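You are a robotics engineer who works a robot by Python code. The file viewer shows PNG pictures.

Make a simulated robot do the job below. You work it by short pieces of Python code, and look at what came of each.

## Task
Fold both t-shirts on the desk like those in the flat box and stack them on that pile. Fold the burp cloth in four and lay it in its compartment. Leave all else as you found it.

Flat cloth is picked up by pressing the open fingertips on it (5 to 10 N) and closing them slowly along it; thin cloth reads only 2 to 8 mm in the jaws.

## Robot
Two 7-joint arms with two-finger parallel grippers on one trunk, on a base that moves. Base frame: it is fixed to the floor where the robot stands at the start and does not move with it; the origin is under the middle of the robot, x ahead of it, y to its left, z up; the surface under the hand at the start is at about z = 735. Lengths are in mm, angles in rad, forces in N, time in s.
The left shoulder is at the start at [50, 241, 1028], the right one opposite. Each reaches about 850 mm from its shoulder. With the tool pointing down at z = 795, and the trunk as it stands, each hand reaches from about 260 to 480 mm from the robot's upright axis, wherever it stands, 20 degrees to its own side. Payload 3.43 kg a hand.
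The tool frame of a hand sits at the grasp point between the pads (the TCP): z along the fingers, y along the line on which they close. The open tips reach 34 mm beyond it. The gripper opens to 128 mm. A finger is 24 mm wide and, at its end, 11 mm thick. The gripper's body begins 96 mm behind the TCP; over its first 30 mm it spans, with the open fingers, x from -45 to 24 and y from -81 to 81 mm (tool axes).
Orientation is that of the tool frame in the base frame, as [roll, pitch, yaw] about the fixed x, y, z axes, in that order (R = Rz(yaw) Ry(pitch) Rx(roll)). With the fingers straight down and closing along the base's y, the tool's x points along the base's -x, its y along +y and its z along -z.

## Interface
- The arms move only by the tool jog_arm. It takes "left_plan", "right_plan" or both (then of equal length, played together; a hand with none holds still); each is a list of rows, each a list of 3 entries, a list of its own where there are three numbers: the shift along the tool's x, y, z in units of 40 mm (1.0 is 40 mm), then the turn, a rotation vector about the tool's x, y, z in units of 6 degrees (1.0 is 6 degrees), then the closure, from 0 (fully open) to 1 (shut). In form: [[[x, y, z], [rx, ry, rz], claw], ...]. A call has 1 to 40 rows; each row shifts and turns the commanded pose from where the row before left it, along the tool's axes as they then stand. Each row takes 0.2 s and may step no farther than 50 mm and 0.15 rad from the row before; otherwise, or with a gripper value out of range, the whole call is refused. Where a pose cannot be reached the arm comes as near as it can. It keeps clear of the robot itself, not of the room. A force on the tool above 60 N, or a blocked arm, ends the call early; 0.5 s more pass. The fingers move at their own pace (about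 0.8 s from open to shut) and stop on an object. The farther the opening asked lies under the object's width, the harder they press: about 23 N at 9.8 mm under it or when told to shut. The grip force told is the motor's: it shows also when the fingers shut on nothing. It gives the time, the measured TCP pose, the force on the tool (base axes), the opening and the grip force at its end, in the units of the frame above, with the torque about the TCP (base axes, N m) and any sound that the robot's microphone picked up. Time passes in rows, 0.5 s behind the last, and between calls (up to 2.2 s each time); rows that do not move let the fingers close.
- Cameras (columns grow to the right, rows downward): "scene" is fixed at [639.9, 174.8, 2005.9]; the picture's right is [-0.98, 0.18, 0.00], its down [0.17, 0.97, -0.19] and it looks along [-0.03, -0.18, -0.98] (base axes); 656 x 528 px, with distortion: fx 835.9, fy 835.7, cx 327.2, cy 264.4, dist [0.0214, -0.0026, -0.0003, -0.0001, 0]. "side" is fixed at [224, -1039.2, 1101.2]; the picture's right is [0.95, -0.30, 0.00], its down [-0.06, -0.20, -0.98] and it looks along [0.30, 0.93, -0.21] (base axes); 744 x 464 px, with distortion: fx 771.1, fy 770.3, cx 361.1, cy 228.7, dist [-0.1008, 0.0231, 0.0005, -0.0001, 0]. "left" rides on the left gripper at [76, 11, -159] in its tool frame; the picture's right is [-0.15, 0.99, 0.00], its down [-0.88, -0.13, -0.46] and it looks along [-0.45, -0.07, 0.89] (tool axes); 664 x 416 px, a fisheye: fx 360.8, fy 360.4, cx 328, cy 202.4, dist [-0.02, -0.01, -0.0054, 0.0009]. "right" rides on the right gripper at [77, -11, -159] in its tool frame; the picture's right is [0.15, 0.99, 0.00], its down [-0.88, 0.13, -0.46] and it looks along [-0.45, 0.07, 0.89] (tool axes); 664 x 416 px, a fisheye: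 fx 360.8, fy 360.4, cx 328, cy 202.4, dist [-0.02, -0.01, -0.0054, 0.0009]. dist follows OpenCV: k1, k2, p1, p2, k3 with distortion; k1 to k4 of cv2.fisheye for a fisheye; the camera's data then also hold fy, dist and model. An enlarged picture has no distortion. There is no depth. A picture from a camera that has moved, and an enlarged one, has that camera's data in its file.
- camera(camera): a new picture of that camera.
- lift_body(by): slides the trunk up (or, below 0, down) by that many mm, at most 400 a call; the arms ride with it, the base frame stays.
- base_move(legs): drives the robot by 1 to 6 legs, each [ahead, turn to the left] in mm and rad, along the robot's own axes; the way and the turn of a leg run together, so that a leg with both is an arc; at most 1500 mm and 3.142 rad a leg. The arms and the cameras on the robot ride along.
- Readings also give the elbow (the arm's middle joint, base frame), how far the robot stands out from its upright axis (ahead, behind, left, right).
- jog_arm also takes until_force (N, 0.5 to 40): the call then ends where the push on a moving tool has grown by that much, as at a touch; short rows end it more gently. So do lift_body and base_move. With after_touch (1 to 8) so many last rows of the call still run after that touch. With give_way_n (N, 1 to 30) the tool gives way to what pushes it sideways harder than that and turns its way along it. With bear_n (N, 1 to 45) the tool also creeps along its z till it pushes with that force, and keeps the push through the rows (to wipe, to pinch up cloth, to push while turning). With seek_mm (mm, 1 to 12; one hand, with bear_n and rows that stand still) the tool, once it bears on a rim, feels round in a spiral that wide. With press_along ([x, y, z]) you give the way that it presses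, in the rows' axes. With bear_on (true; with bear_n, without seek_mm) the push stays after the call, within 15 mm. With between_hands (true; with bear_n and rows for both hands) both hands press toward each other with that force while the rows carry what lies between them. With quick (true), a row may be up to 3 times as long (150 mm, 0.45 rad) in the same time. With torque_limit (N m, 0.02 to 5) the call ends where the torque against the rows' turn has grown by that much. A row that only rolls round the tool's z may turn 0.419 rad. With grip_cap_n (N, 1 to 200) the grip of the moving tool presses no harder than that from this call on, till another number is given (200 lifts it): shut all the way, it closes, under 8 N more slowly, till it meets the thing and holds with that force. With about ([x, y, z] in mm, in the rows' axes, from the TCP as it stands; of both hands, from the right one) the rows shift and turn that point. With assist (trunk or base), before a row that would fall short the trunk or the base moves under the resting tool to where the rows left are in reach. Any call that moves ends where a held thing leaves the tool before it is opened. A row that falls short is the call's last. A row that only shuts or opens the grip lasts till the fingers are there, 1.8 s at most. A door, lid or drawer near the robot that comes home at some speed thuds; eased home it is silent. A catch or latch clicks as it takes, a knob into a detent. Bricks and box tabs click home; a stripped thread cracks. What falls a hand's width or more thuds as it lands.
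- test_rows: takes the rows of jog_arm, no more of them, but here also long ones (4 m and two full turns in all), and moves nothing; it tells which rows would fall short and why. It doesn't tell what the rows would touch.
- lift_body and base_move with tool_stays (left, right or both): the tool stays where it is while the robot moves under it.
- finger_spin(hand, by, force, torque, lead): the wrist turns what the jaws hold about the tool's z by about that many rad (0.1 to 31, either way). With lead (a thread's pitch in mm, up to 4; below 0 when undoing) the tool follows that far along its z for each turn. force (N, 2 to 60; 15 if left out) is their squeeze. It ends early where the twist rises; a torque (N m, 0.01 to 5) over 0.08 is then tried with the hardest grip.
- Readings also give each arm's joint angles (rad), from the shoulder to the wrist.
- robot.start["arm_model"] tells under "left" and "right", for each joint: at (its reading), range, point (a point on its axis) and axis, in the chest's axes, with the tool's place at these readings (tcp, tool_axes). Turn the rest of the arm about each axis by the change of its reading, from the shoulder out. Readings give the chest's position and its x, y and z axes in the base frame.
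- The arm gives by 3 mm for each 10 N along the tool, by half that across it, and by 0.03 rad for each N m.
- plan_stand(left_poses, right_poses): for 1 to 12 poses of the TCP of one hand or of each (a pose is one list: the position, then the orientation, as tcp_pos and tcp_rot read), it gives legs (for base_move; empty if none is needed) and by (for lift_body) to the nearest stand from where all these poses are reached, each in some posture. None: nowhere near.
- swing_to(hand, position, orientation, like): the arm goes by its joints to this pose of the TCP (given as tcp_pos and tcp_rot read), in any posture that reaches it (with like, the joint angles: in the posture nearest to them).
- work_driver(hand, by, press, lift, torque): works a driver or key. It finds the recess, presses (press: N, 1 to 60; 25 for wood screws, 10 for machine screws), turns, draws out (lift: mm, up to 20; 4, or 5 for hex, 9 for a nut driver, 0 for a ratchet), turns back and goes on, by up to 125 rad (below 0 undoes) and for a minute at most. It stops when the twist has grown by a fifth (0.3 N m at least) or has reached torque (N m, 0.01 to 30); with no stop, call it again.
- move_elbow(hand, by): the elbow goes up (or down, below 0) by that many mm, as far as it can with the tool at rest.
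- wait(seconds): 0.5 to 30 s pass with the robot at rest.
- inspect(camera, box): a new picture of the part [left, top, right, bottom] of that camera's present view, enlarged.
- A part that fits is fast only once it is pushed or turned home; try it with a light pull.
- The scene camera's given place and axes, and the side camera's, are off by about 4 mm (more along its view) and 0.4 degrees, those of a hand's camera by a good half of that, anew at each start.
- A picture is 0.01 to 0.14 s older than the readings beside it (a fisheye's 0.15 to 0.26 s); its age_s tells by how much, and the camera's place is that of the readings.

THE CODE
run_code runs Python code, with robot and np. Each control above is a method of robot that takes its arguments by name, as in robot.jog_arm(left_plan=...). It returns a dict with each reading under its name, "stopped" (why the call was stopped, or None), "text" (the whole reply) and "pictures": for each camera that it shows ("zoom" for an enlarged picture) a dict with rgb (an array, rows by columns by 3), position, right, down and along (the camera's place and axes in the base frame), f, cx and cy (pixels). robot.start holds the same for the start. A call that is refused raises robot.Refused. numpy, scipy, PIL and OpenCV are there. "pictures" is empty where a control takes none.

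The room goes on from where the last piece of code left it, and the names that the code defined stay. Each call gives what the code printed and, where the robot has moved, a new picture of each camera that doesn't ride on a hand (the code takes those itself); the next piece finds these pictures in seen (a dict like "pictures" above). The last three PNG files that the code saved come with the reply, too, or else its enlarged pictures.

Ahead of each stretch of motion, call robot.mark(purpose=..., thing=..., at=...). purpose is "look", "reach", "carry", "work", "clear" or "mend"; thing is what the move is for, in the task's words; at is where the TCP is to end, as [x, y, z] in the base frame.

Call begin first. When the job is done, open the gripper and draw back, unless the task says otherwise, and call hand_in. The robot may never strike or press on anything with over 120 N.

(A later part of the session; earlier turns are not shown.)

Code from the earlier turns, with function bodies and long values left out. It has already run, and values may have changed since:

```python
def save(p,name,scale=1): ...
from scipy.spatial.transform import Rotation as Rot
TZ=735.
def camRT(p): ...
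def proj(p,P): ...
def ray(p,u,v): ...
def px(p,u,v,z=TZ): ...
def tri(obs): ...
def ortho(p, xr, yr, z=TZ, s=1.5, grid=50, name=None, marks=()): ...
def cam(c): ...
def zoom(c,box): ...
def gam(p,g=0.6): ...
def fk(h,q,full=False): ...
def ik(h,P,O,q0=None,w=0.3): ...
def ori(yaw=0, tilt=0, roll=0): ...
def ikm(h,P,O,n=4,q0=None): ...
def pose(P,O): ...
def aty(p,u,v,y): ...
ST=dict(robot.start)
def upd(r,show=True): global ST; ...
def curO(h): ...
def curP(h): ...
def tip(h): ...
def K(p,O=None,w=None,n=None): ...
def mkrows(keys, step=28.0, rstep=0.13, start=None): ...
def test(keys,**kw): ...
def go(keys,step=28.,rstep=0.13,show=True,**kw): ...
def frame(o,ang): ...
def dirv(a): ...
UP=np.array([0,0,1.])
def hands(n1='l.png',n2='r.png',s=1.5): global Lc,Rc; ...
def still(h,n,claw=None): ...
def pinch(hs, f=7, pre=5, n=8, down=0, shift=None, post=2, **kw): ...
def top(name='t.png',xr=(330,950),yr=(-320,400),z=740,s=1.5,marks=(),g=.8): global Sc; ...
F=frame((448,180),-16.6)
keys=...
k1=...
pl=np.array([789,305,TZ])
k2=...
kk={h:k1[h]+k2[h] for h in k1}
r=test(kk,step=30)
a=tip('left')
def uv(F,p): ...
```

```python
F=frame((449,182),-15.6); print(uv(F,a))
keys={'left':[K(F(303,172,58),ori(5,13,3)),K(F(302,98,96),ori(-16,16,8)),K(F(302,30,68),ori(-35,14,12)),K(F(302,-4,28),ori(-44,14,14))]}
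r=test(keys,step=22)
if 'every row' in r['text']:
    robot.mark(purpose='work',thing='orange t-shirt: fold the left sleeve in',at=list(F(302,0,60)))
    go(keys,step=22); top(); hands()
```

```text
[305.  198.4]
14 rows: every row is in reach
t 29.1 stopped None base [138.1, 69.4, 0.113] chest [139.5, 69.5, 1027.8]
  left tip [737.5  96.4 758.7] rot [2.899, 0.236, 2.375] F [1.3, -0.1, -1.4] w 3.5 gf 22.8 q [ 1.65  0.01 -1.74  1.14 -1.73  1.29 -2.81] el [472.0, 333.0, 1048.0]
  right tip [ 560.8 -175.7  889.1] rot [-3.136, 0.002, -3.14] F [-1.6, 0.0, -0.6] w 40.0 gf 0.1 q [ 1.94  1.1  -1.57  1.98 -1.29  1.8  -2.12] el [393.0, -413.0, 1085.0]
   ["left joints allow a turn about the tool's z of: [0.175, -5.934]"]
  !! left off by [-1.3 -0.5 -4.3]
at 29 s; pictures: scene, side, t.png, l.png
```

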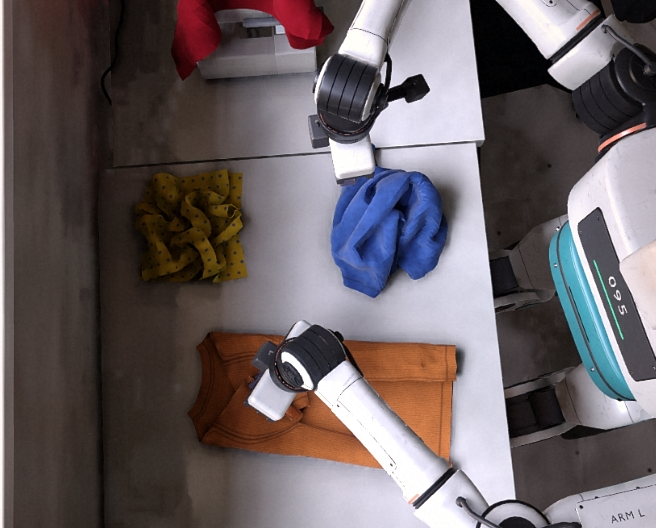

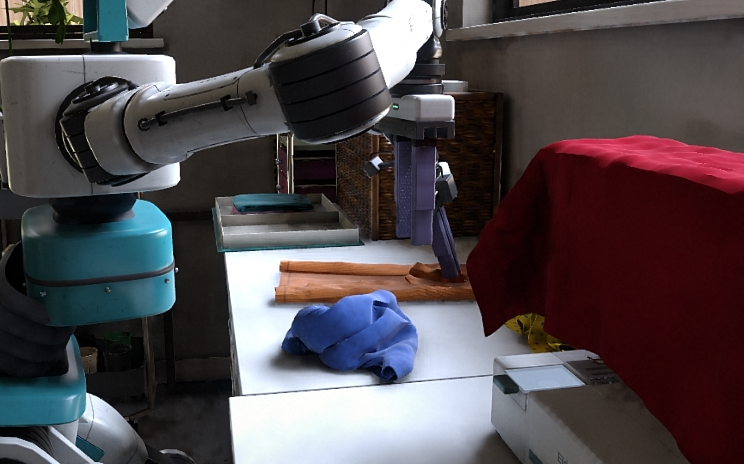

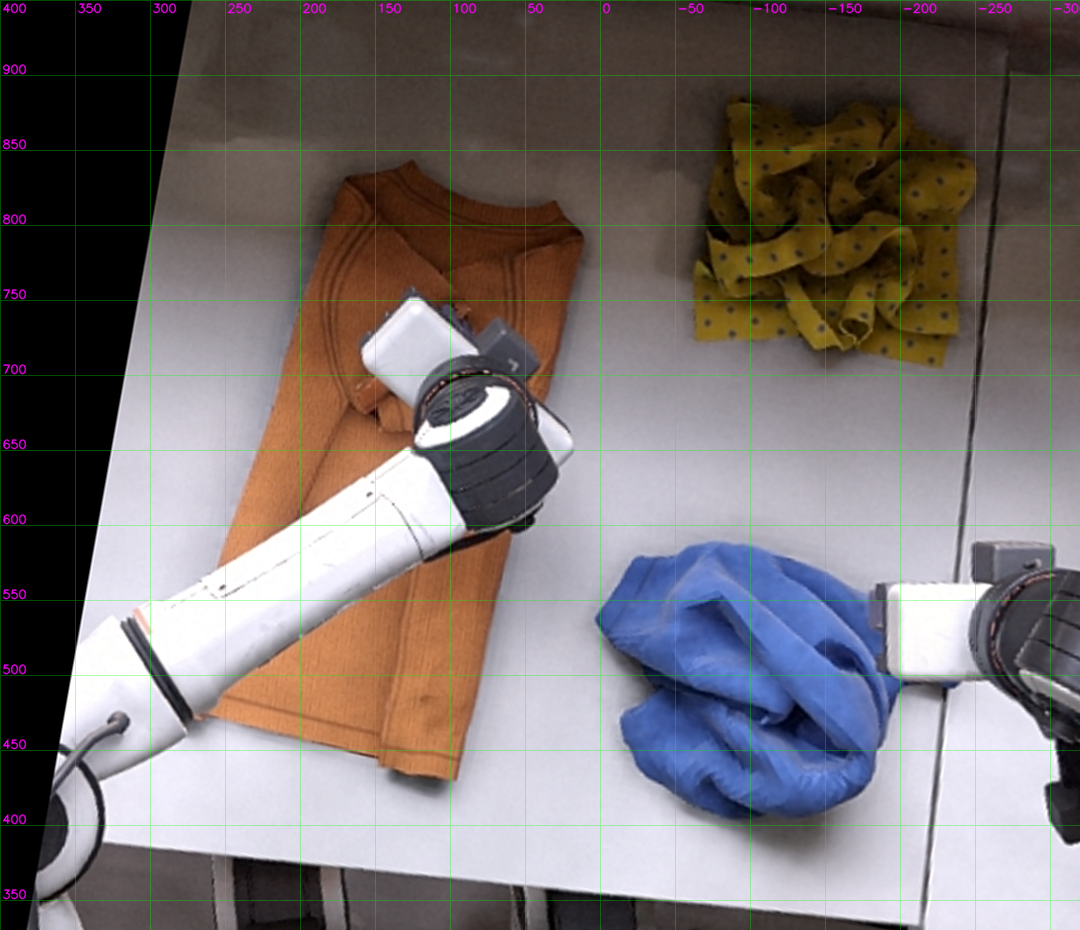

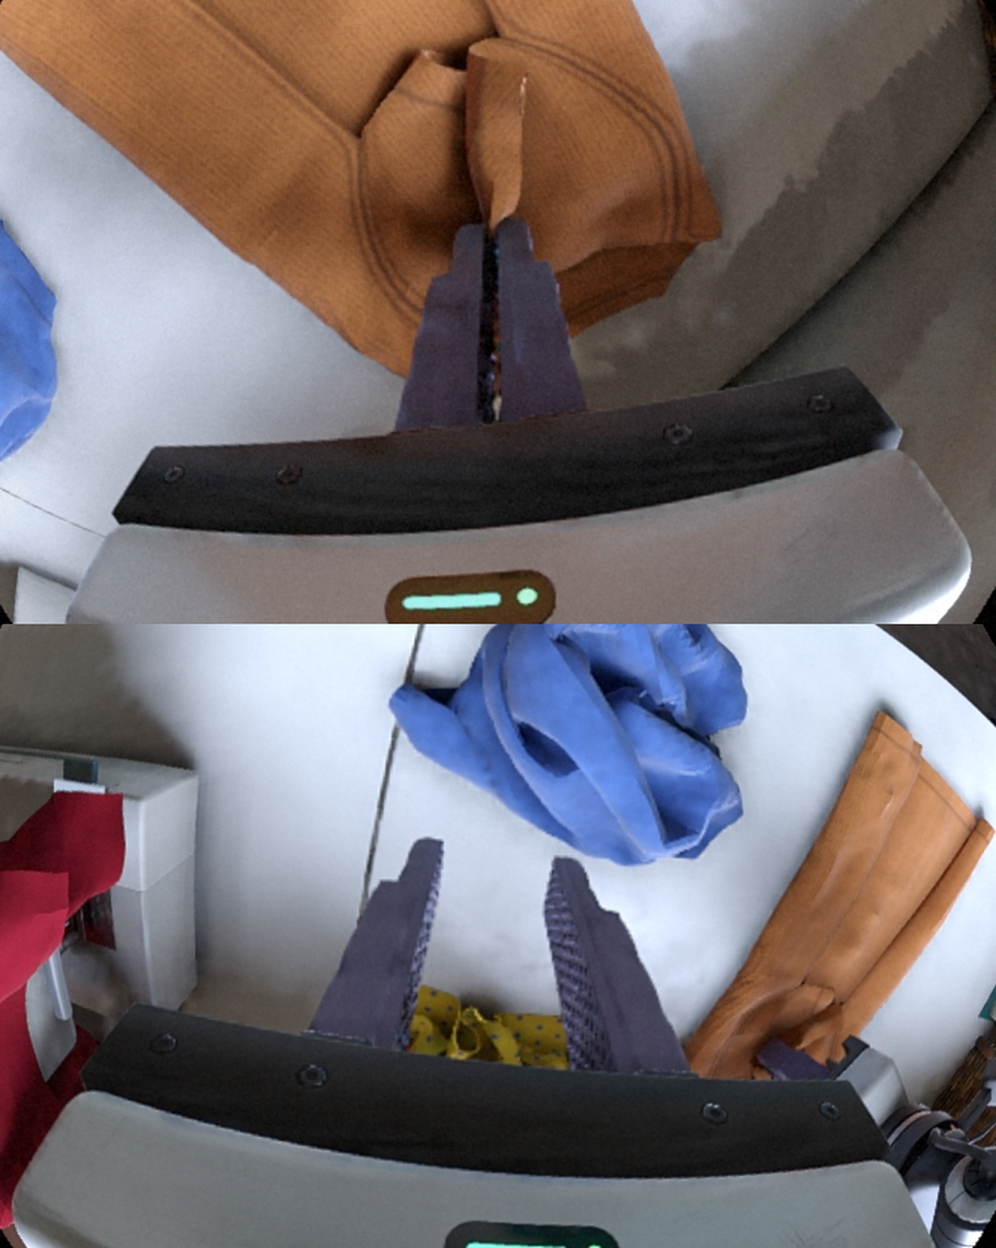

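```python
robot.mark(purpose='clear',thing='orange t-shirt',at=list(F(290,-40,110)))
k1={'left':[K(F(302,-8,29),None,28,n=3),K(F(294,-42,29),ori(-42,16,6),34,n=3),K(F(275,-35,75),ori(-36,14,0),40)]}
k2={'left':[K(F(150,70,110),ori(-24,5)),K(F(35,120,85),ori(-16,0),42)]}
r=test({'left':k1['left']+k2['left']})
if 'every row' in r['text']:
    go(k1,step=22,show=False)
    robot.mark(purpose='reach',thing='orange t-shirt, left hem corner',at=list(F(20,110,40)))
    go(k2,step=30); top(); hands()
    save(zoom('side',[240,200,490,340]),'z.png',1.3)
```

```text
19 rows: every row is in reach
t 34.3 stopped None base [138.1, 69.4, 0.113] chest [139.6, 69.4, 1027.8]
  left tip [515.4 288.1 820.5] rot [-3.142, 0.003, 2.864] F [1.4, 0.0, -0.9] w 40.9 gf 0.1 q [ 1.78  0.8  -1.61  2.02 -1.39  1.61 -2.31] el [363.0, 547.0, 1075.0]
  right tip [ 560.9 -175.7  888.9] rot [-3.138, 0.002, 3.142] F [-1.4, -0.8, -0.7] w 40.0 gf 0.0 q [ 1.94  1.1  -1.57  1.98 -1.29  1.8  -2.12] el [393.0, -413.0, 1085.0]
   ["left joints allow a turn about the tool's z of: [0.698, -5.411]"]
at 34 s; pictures: scene, side, t.png, l.png, z.png
```

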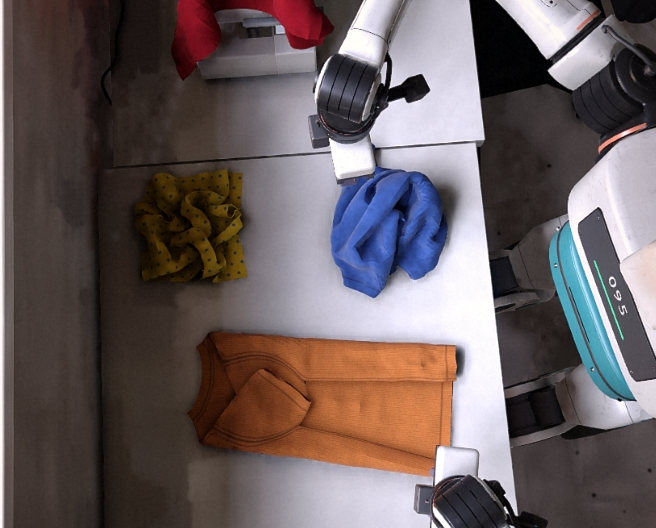

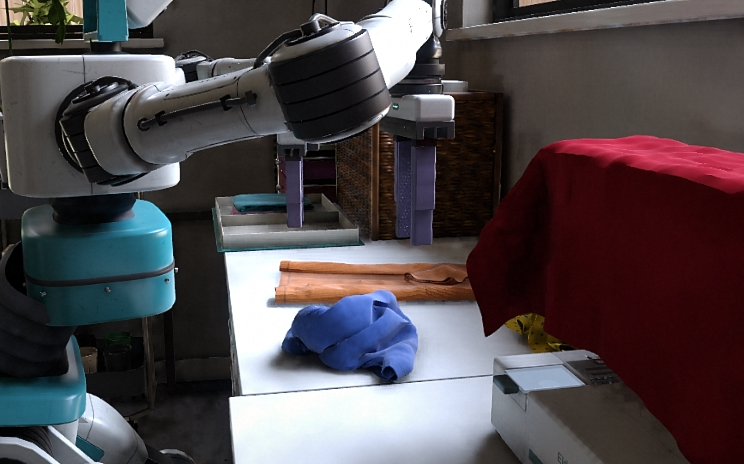

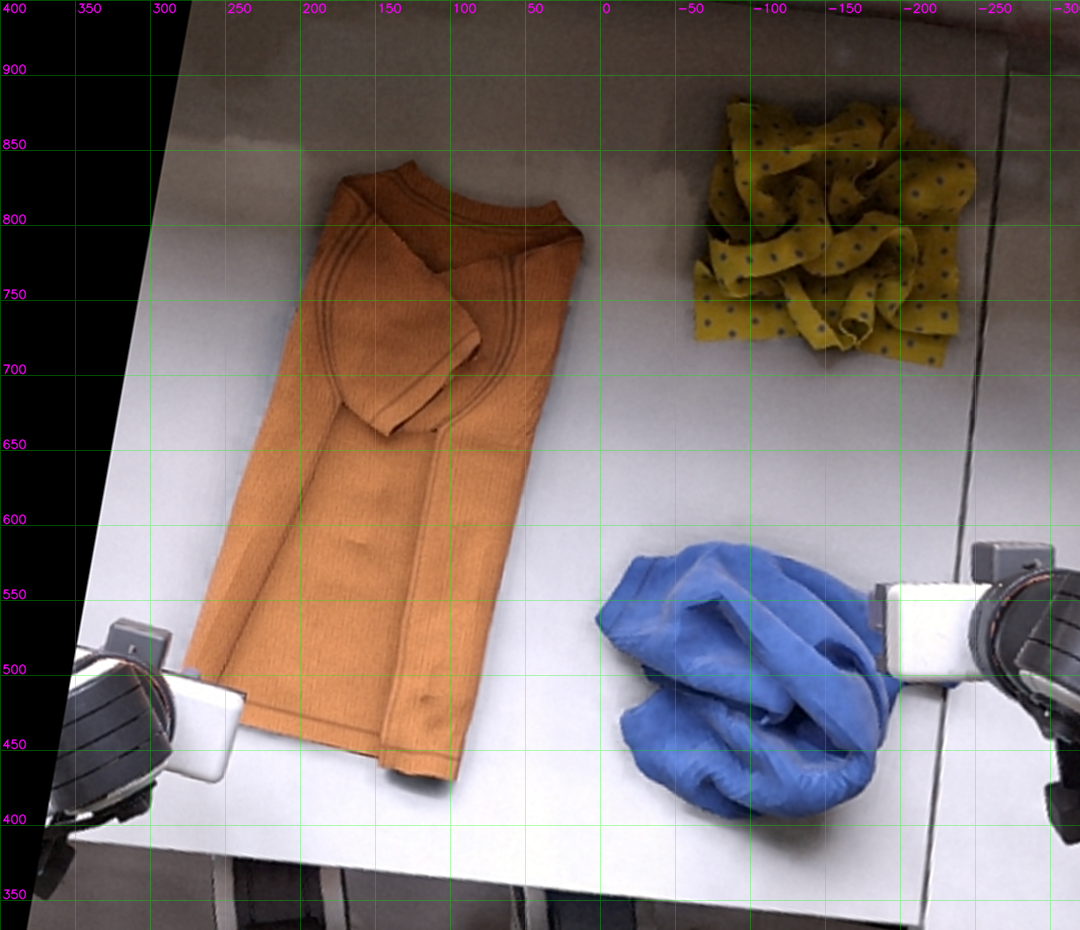

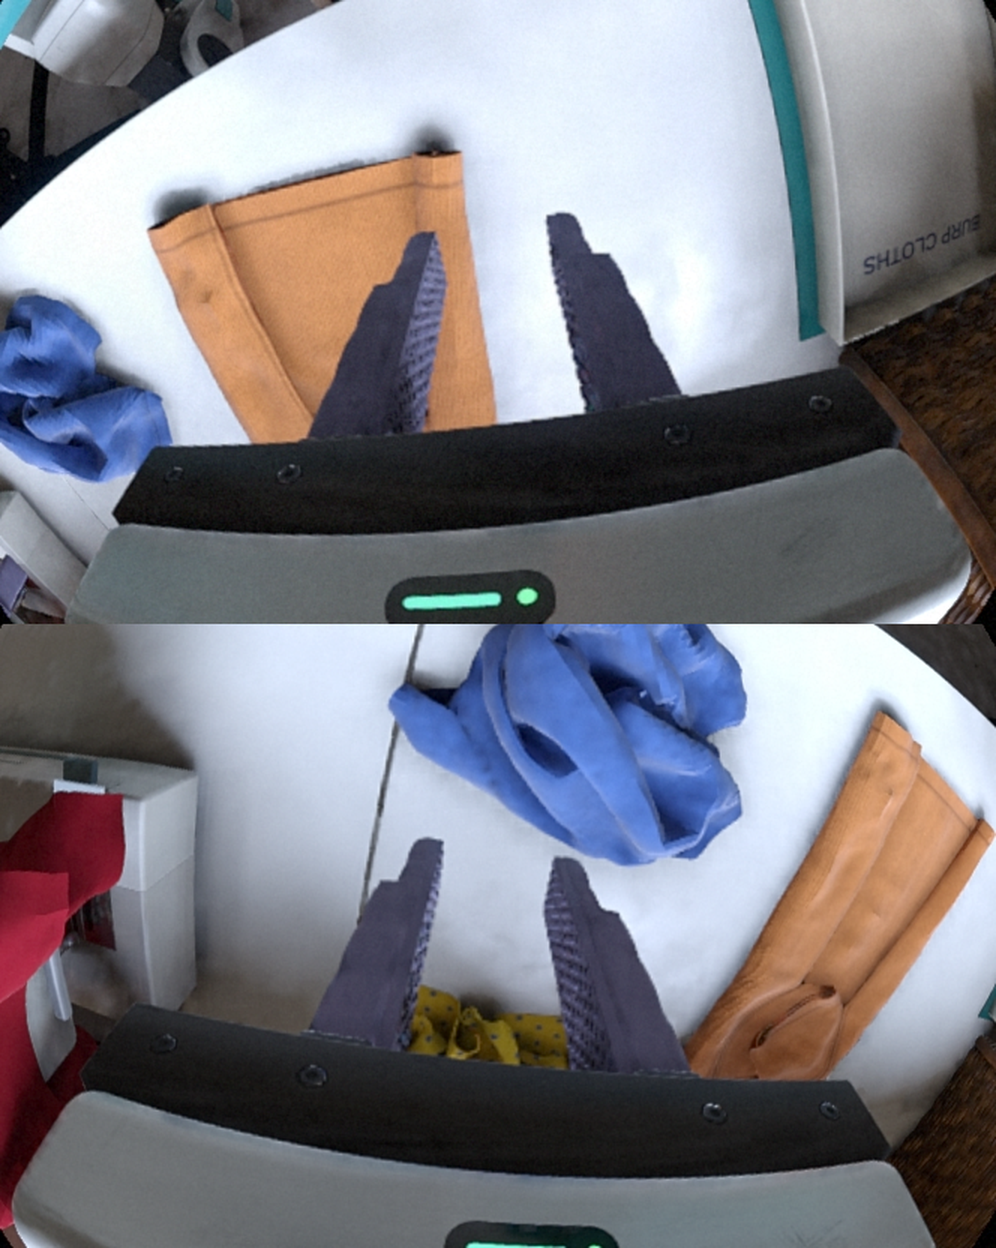

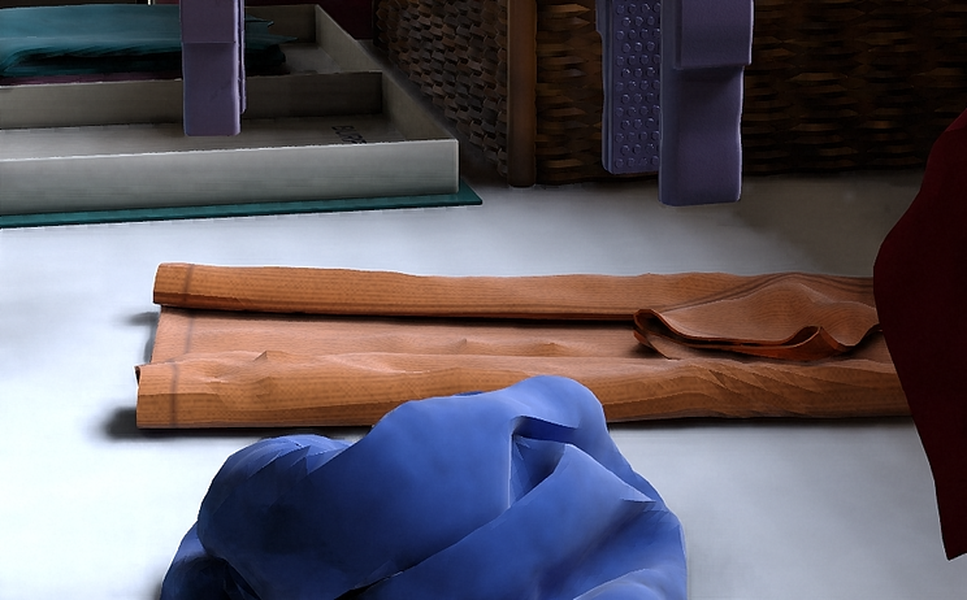

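```python
Zs=zoom('side',[240,200,490,340])
for z in (745,755):
    print(z,[uv(F,px(Lc,u/1.5,v/1.5,z)) for u,v in [(417,153),(462,152),(150,230),(212,205),(495,415),(430,415)]])
ortho(gam(Lc),(380,650),(50,350),z=750,s=3,name='a.png',grid=25)
```

```text
745 [array([ 3.4, 85.7]), array([  6.8, 108.1]), array([ 12. , -88.8]), array([  7.3, -37.5]), array([172.5,  99.9]), array([166.7,  58.8])]
755 [array([ 1.7, 87.4]), array([  4.9, 109. ]), array([  9.9, -80.6]), array([  5.4, -31.2]), array([164.5, 101.1]), array([158.9,  61.5])]
at 34 s; pictures: a.png
```

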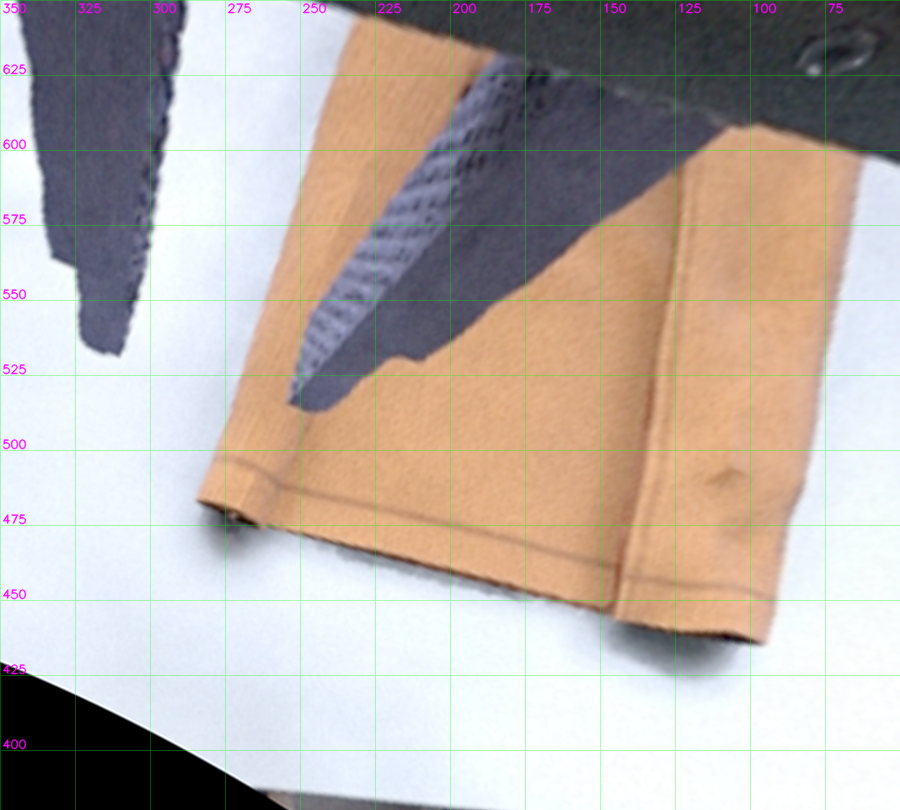

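```python
robot.mark(purpose='reach',thing='orange t-shirt, left hem corner',at=list(F(26,95,43)))
go({'left':[K(F(26,96,40),ori(-17,0),42),K(F(26,95,8)),K(F(26,95,8),None,0,n=6),K(F(26,95,8),n=2)]},step=20)
hands(); save(zoom('side',[240,200,490,340]),'z.png',1.3)
```

```text
t 38.0 stopped None base [138.1, 69.4, 0.113] chest [139.6, 69.5, 1024.9]
  left tip [499.  266.5 743.4] rot [-3.142, -0.004, 2.843] F [1.3, -0.8, 1.0] w 3.9 gf 15.7 q [ 1.67  0.76 -1.72  2.09 -1.55  1.46 -2.23] el [377.0, 539.0, 1045.0]
  right tip [ 560.8 -175.7  889. ] rot [-3.136, 0.002, -3.14] F [-1.4, -0.4, -0.9] w 40.0 gf 0.0 q [ 1.94  1.09 -1.57  1.97 -1.28  1.81 -2.12] el [393.0, -413.0, 1083.0]
   ["left joints allow a turn about the tool's z of: [0.698, -5.236]"]
at 38 s; pictures: scene, side, l.png, z.png
```

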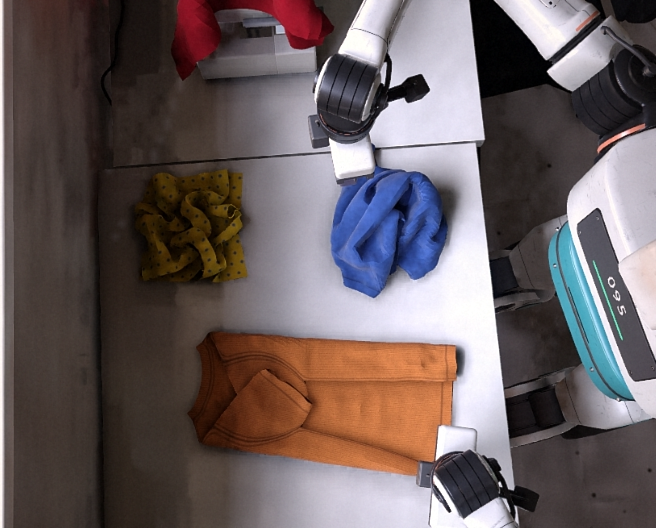

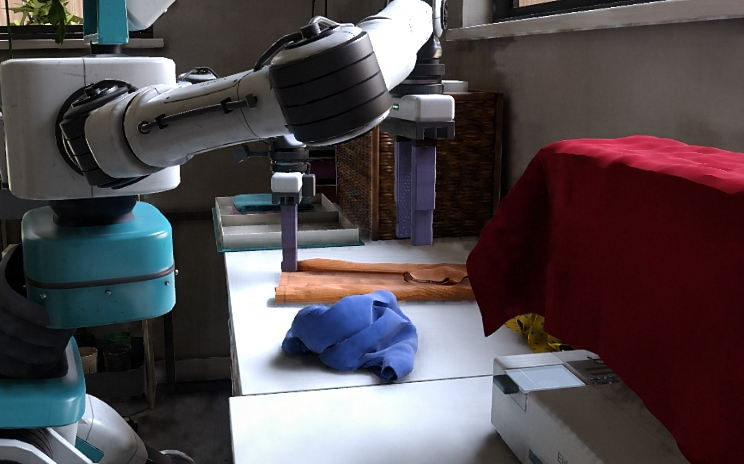

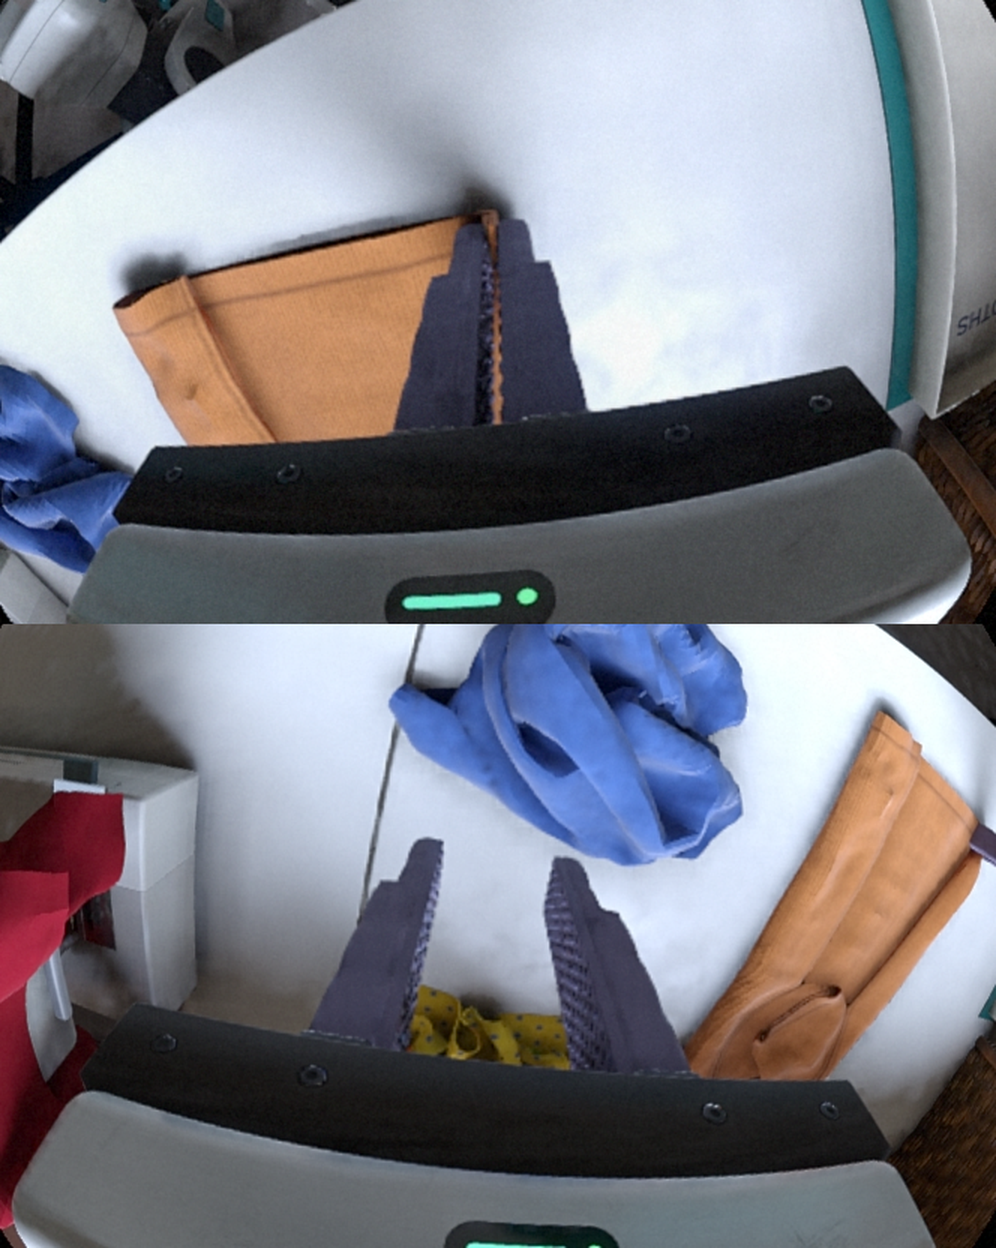

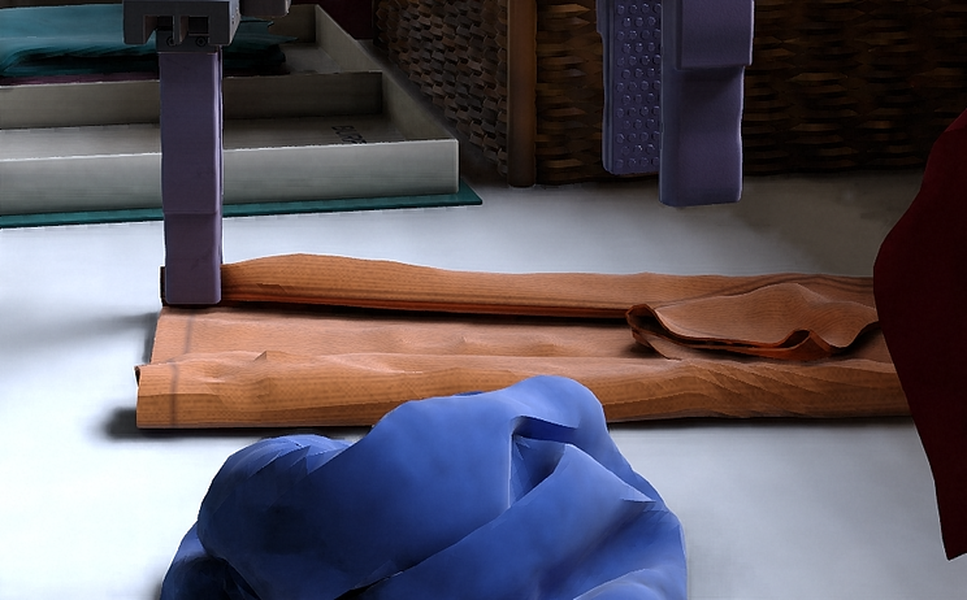

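```python
robot.mark(purpose='work',thing='orange t-shirt: fold the left side in at the hem',at=list(F(26,60,52)))
k={'left':[K(F(26,84,22),ori(-17,0,8)),K(F(26,60,22),ori(-17,0,16)),K(F(26,52,24),None,36,n=3),K(F(26,26,27),ori(-17,0,10),40,n=3)]}
go(k,step=15,show=False)
robot.mark(purpose='clear',thing='orange t-shirt',at=list(F(40,100,140)))
go({'left':[K(F(28,30,65),ori(-17,0,0)),K(F(45,130,130))]},step=28)
top(); hands(); save(zoom('side',[240,200,490,340]),'z.png',1.3)
```

```text
t 42.5 stopped None base [138.1, 69.4, 0.113] chest [139.6, 69.3, 1028.8]
  left tip [528.1 295.7 864.9] rot [-3.133, -0.002, 2.84] F [1.4, 0.1, -1.8] w 40.7 gf 0.0 q [ 1.81  0.79 -1.51  1.92 -1.33  1.72 -2.4 ] el [364.0, 544.0, 1084.0]
  right tip [ 560.8 -175.8  888.8] rot [-3.138, 0.002, 3.142] F [-0.9, -1.1, -0.5] w 40.0 gf 0.0 q [ 1.94  1.1  -1.57  1.98 -1.29  1.8  -2.12] el [393.0, -413.0, 1086.0]
   ["left joints allow a turn about the tool's z of: [0.524, -5.76]"]
at 42 s; pictures: scene, side, t.png, l.png, z.png
```

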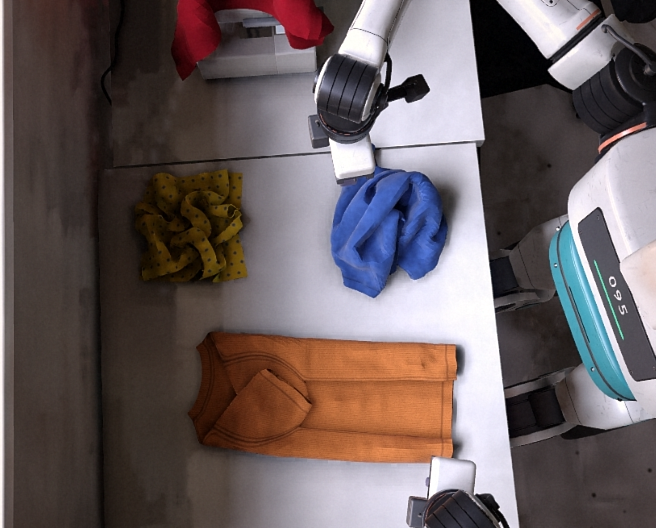

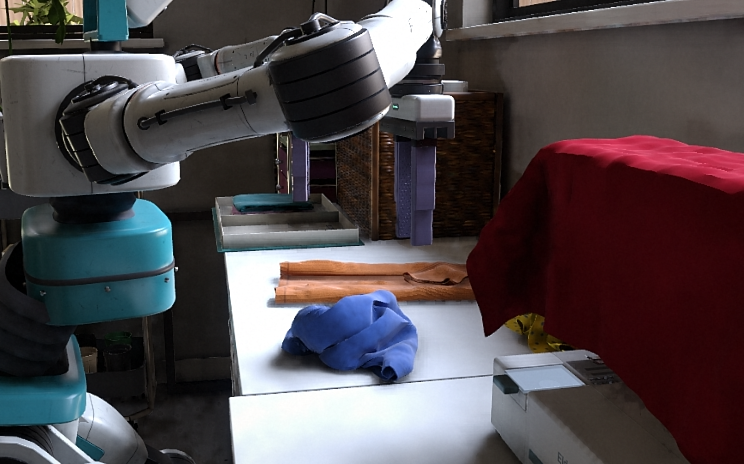

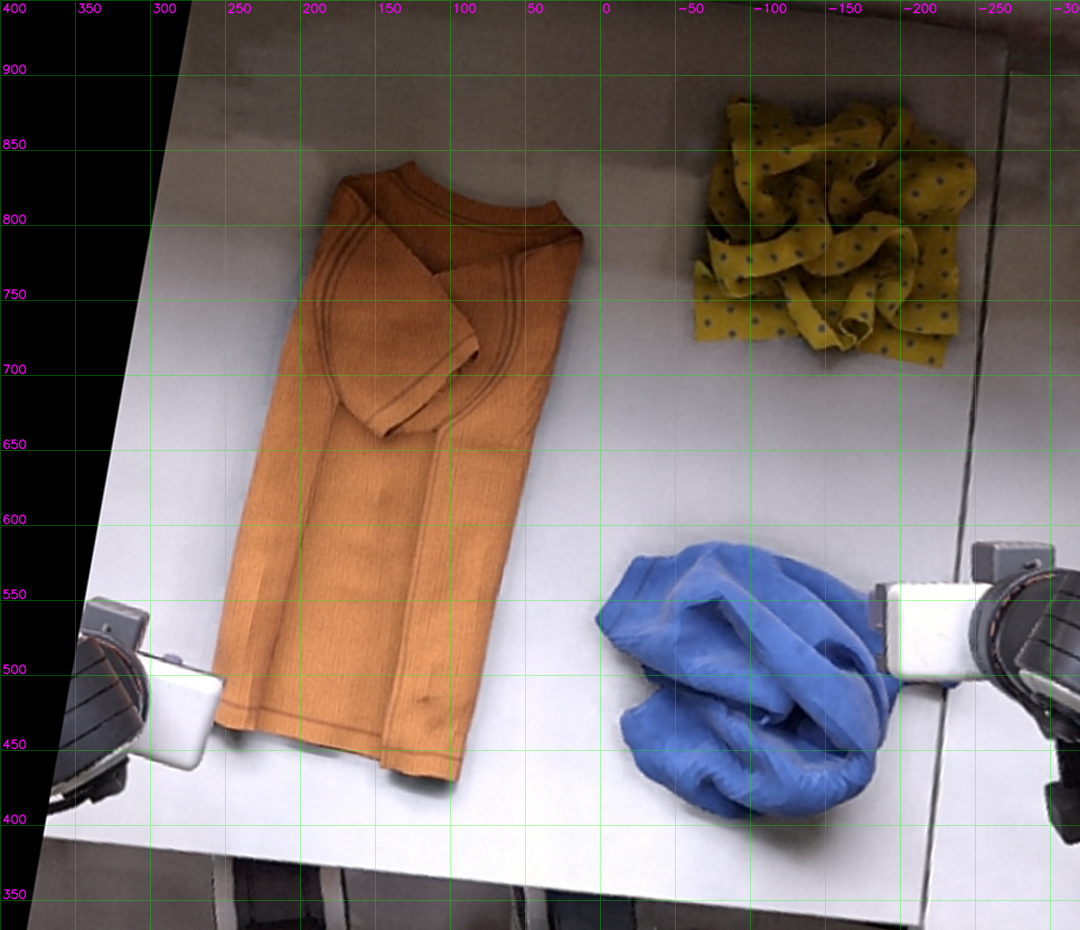

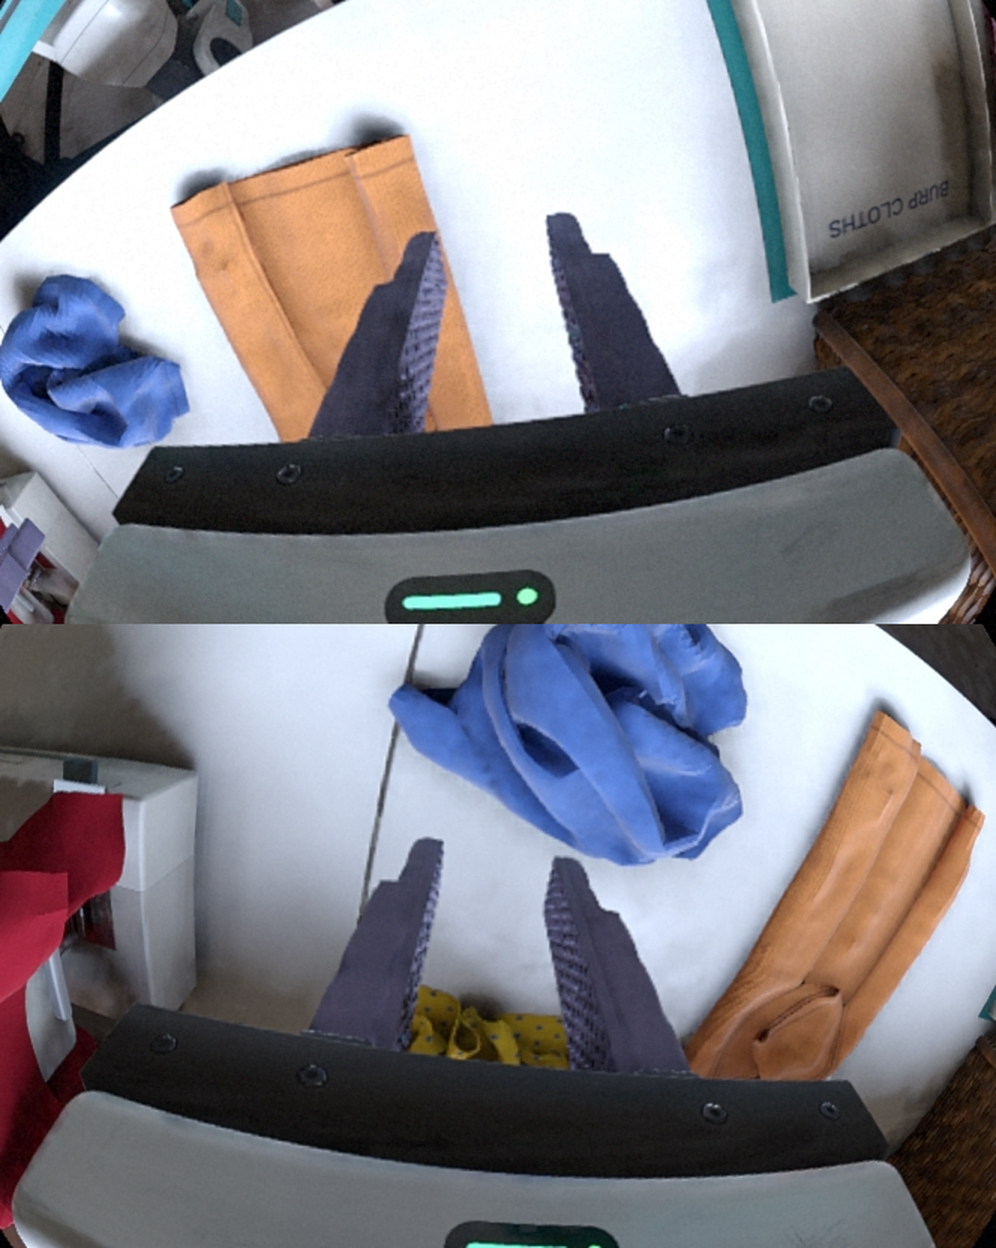

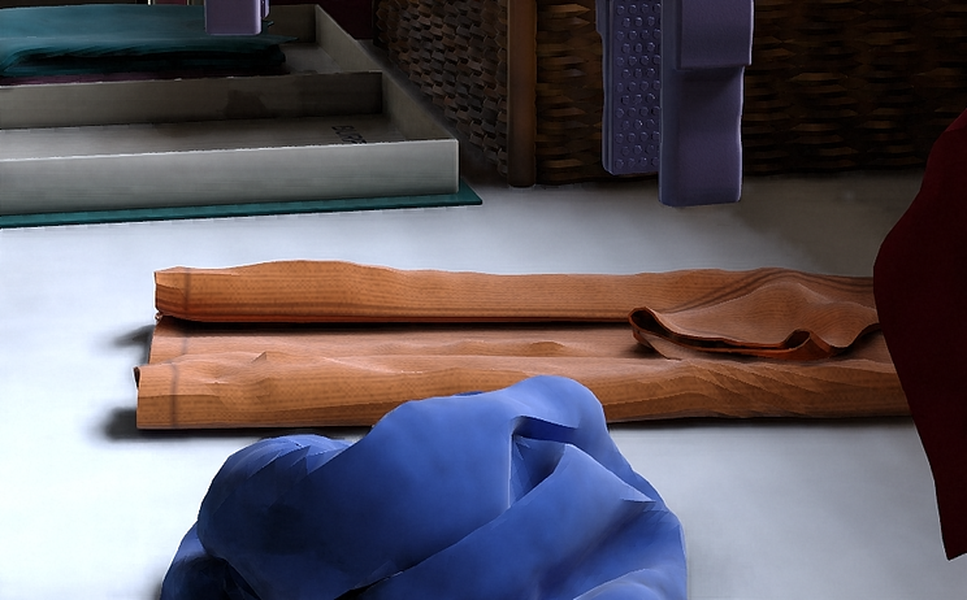

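```python
def drive_to(x,y,th,back=False):
    bx,by,bh=ST['robot x, y, heading']
    d=np.hypot(x-bx,y-by); a=np.arctan2(y-by,x-bx)
    if back: a+=np.pi; d=-d
    w=lambda t:(t+np.pi)%(2*np.pi)-np.pi
    legs=[[0,float(w(a-bh))],[float(d),0],[0,float(w(th-a))]]
    print(legs); return upd(robot.base_move(legs=legs))
F=frame((451,177),-13.2)
robot.mark(purpose='reach',thing='orange t-shirt, hem',at=list(F(12,60,34)))
drive_to(175,242,np.radians(-13.2))
top()
```

```text
[[0, 1.2471778461342993], [176.5003399430154, 0], [0, -1.5905613073975502]]
t 50.8 stopped None base [177.3, 238.9, -0.232] chest [176.1, 242.1, 1028.8]
  left tip [617.6 325.6 864. ] rot [-3.135, 0.0, 2.499] F [1.1, -2.2, -0.7] w 40.7 gf 0.0 q [ 1.8   0.79 -1.51  1.93 -1.33  1.72 -2.39] el [547.0, 615.0, 1084.0]
  right tip [ 490.9 -129.7  888.7] rot [-3.138, 0.002, 2.801] F [-0.6, -0.7, -0.8] w 40.0 gf 0.0 q [ 1.94  1.1  -1.57  1.98 -1.29  1.8  -2.12] el [253.0, -298.0, 1086.0]
at 51 s; pictures: scene, side, t.png
```

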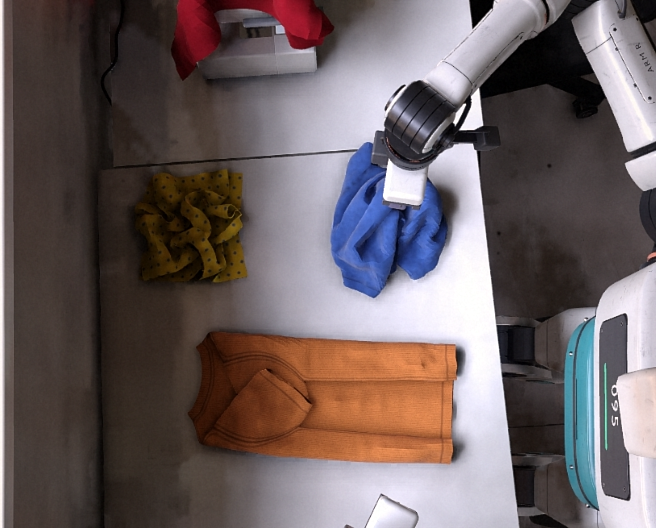

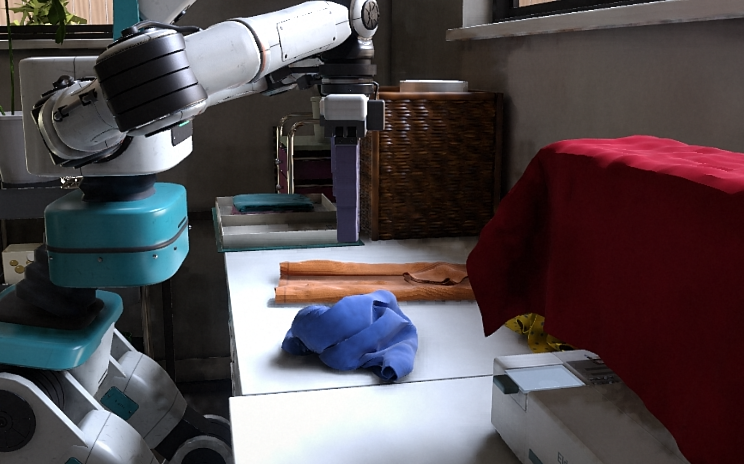

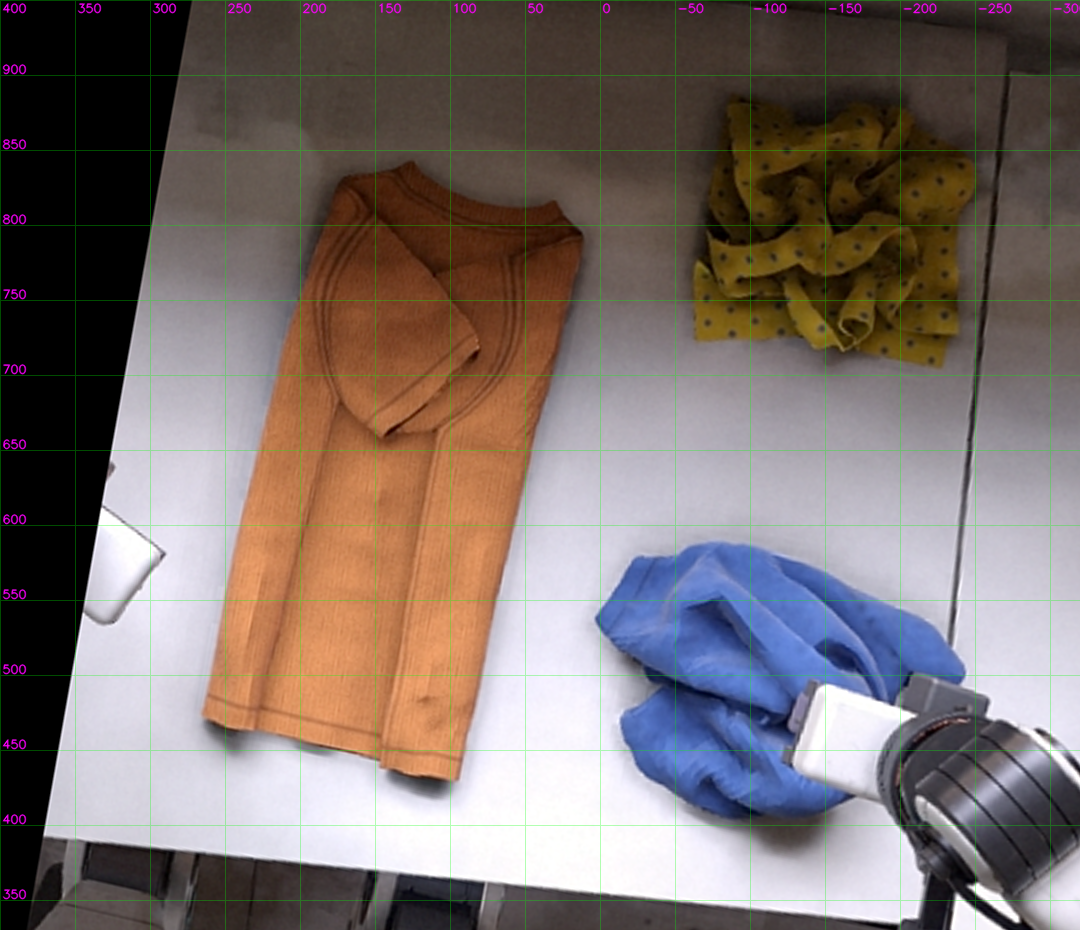

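```python
A=-13.2
OL=ori(A+90,-21); OR=ori(A-90,-21)
k={'left':[K(F(40,95,95),ori(A+50,-14),48),K(F(13,58,55),OL),K(F(13,56,36))],
   'right':[K(F(35,-130,115),ori(A-50,-14),48),K(F(13,-56,55),OR),K(F(13,-52,36))]}
def Rv(deg,A=A): return Rot.from_rotvec(np.radians(deg)*dirv(A+90)).as_matrix()   # +: tool top goes to +u (tips point back)
k2={h:k[h]+[K(F(29,s,5)),K(F(75,s,100)),K(F(185,s,150)),K(F(295,s,110)),K(F(338,s,35),Rv(4)@O),K(F(375,s,38),Rv(-10)@O)] for h,s,O in(('left',56,OL),('right',-52,OR))}
r=test(k2,step=40)
if 'every row' in r['text']:
    robot.mark(purpose='reach',thing='orange t-shirt, hem',at=list(F(13,56,34)))
    go(k); hands()
```

```text
34 rows: every row is in reach
t 54.8 stopped None base [177.3, 238.9, -0.23] chest [176.0, 242.2, 1028.6]
  left tip [476.1 228.9 770.8] rot [3.138, -0.363, -1.799] F [1.3, -0.8, 0.0] w 46.7 gf 0.0 q [ 1.72  0.8  -1.74  2.39 -1.55  1.09  0.01] el [550.0, 616.0, 1058.0]
  right tip [451.2 123.7 771.3] rot [-3.142, -0.368, 1.339] F [-0.7, -0.9, 0.3] w 49.0 gf 0.0 q [ 1.79  0.78 -1.82  2.39 -1.54  1.02  0.02] el [347.0, -255.0, 1076.0]
   ["left joints allow a turn about the tool's z of: [2.967, -2.967]", "right joints allow a turn about the tool's z of: [2.967, -2.967]"]
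at 55 s; pictures: scene, side, l.png
```

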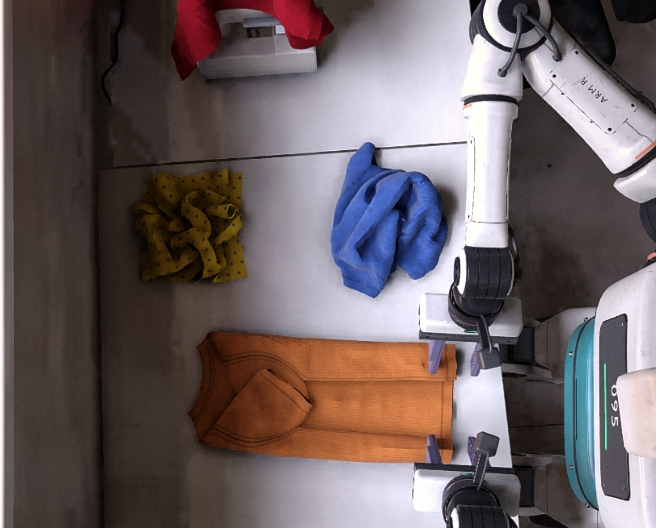

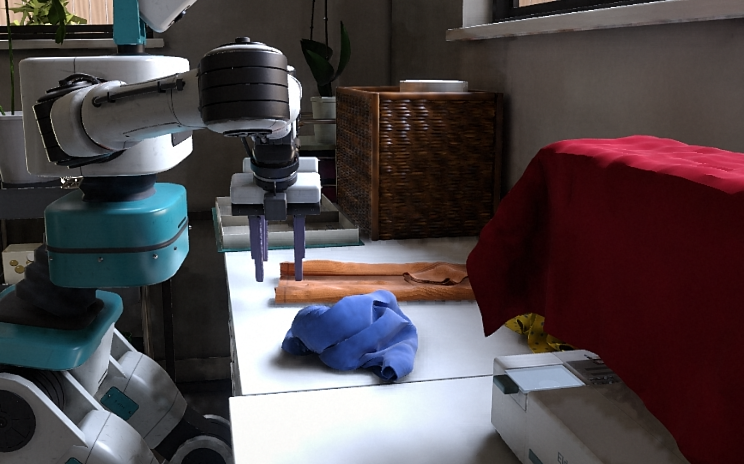

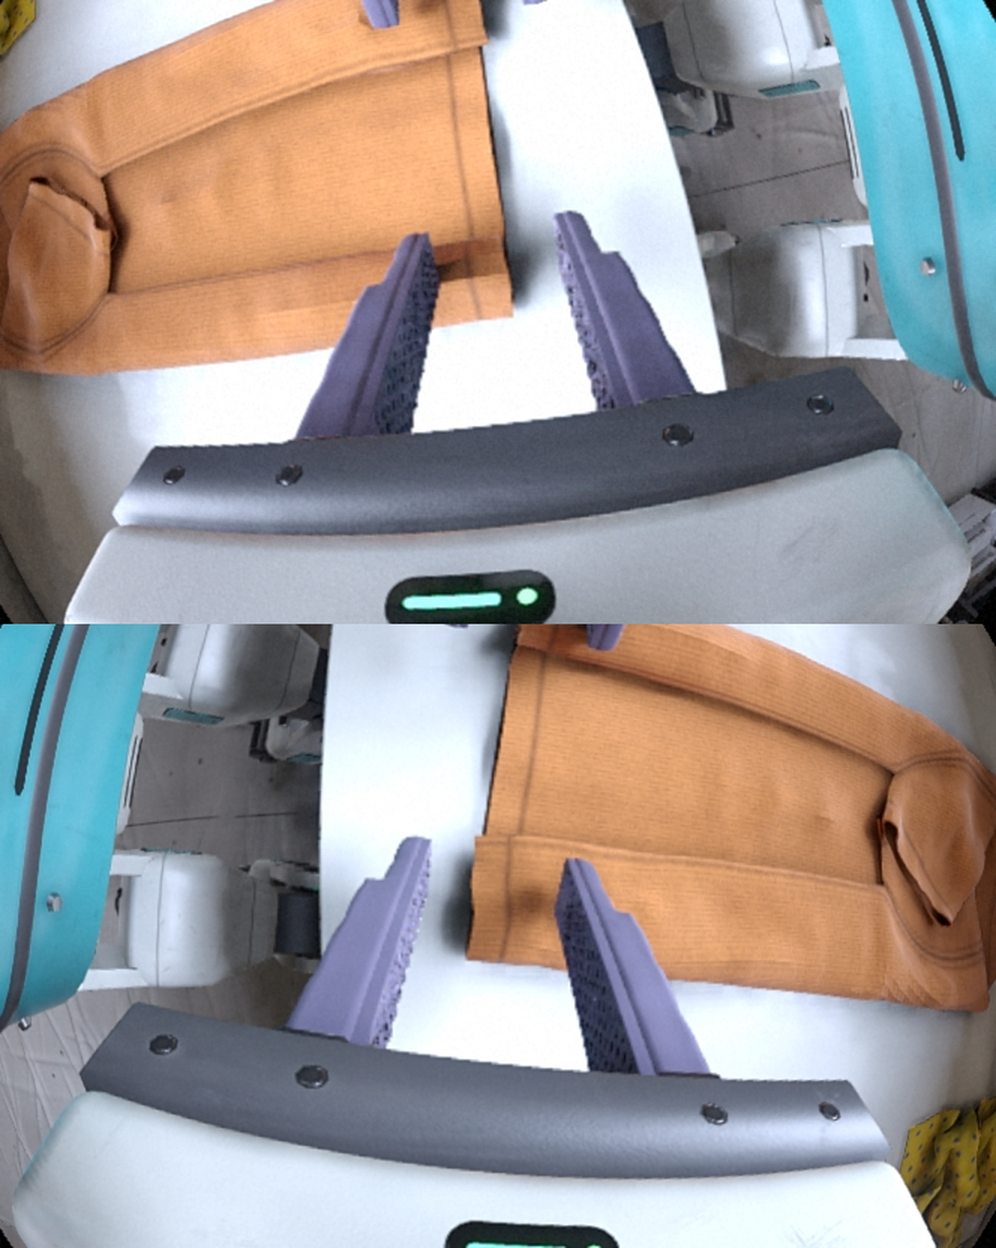

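```python
for z in (745,755):
    print('L',z,[uv(F,px(Lc,u/1.5,v/1.5,z)) for u,v in [(512,316),(503,240),(486,42)]])
    print('R',z,[uv(F,px(Rc,u/1.5,(v-624)/1.5,z)) for u,v in [(469,958),(476,837),(517,647)]])
```

```text
L 745 [array([ 7.3, 84. ]), array([ 6.7, 50.8]), array([  1.8, -40. ])]
R 745 [array([  8. , -88.8]), array([  3.9, -36.1]), array([10. , 54.9])]
L 755 [array([ 7. , 82.7]), array([ 6.4, 50.9]), array([  1.8, -36. ])]
R 755 [array([  7.6, -87.1]), array([  3.8, -36.7]), array([ 9.5, 50.4])]
at 55 s; pictures: none, as the robot has not moved
```

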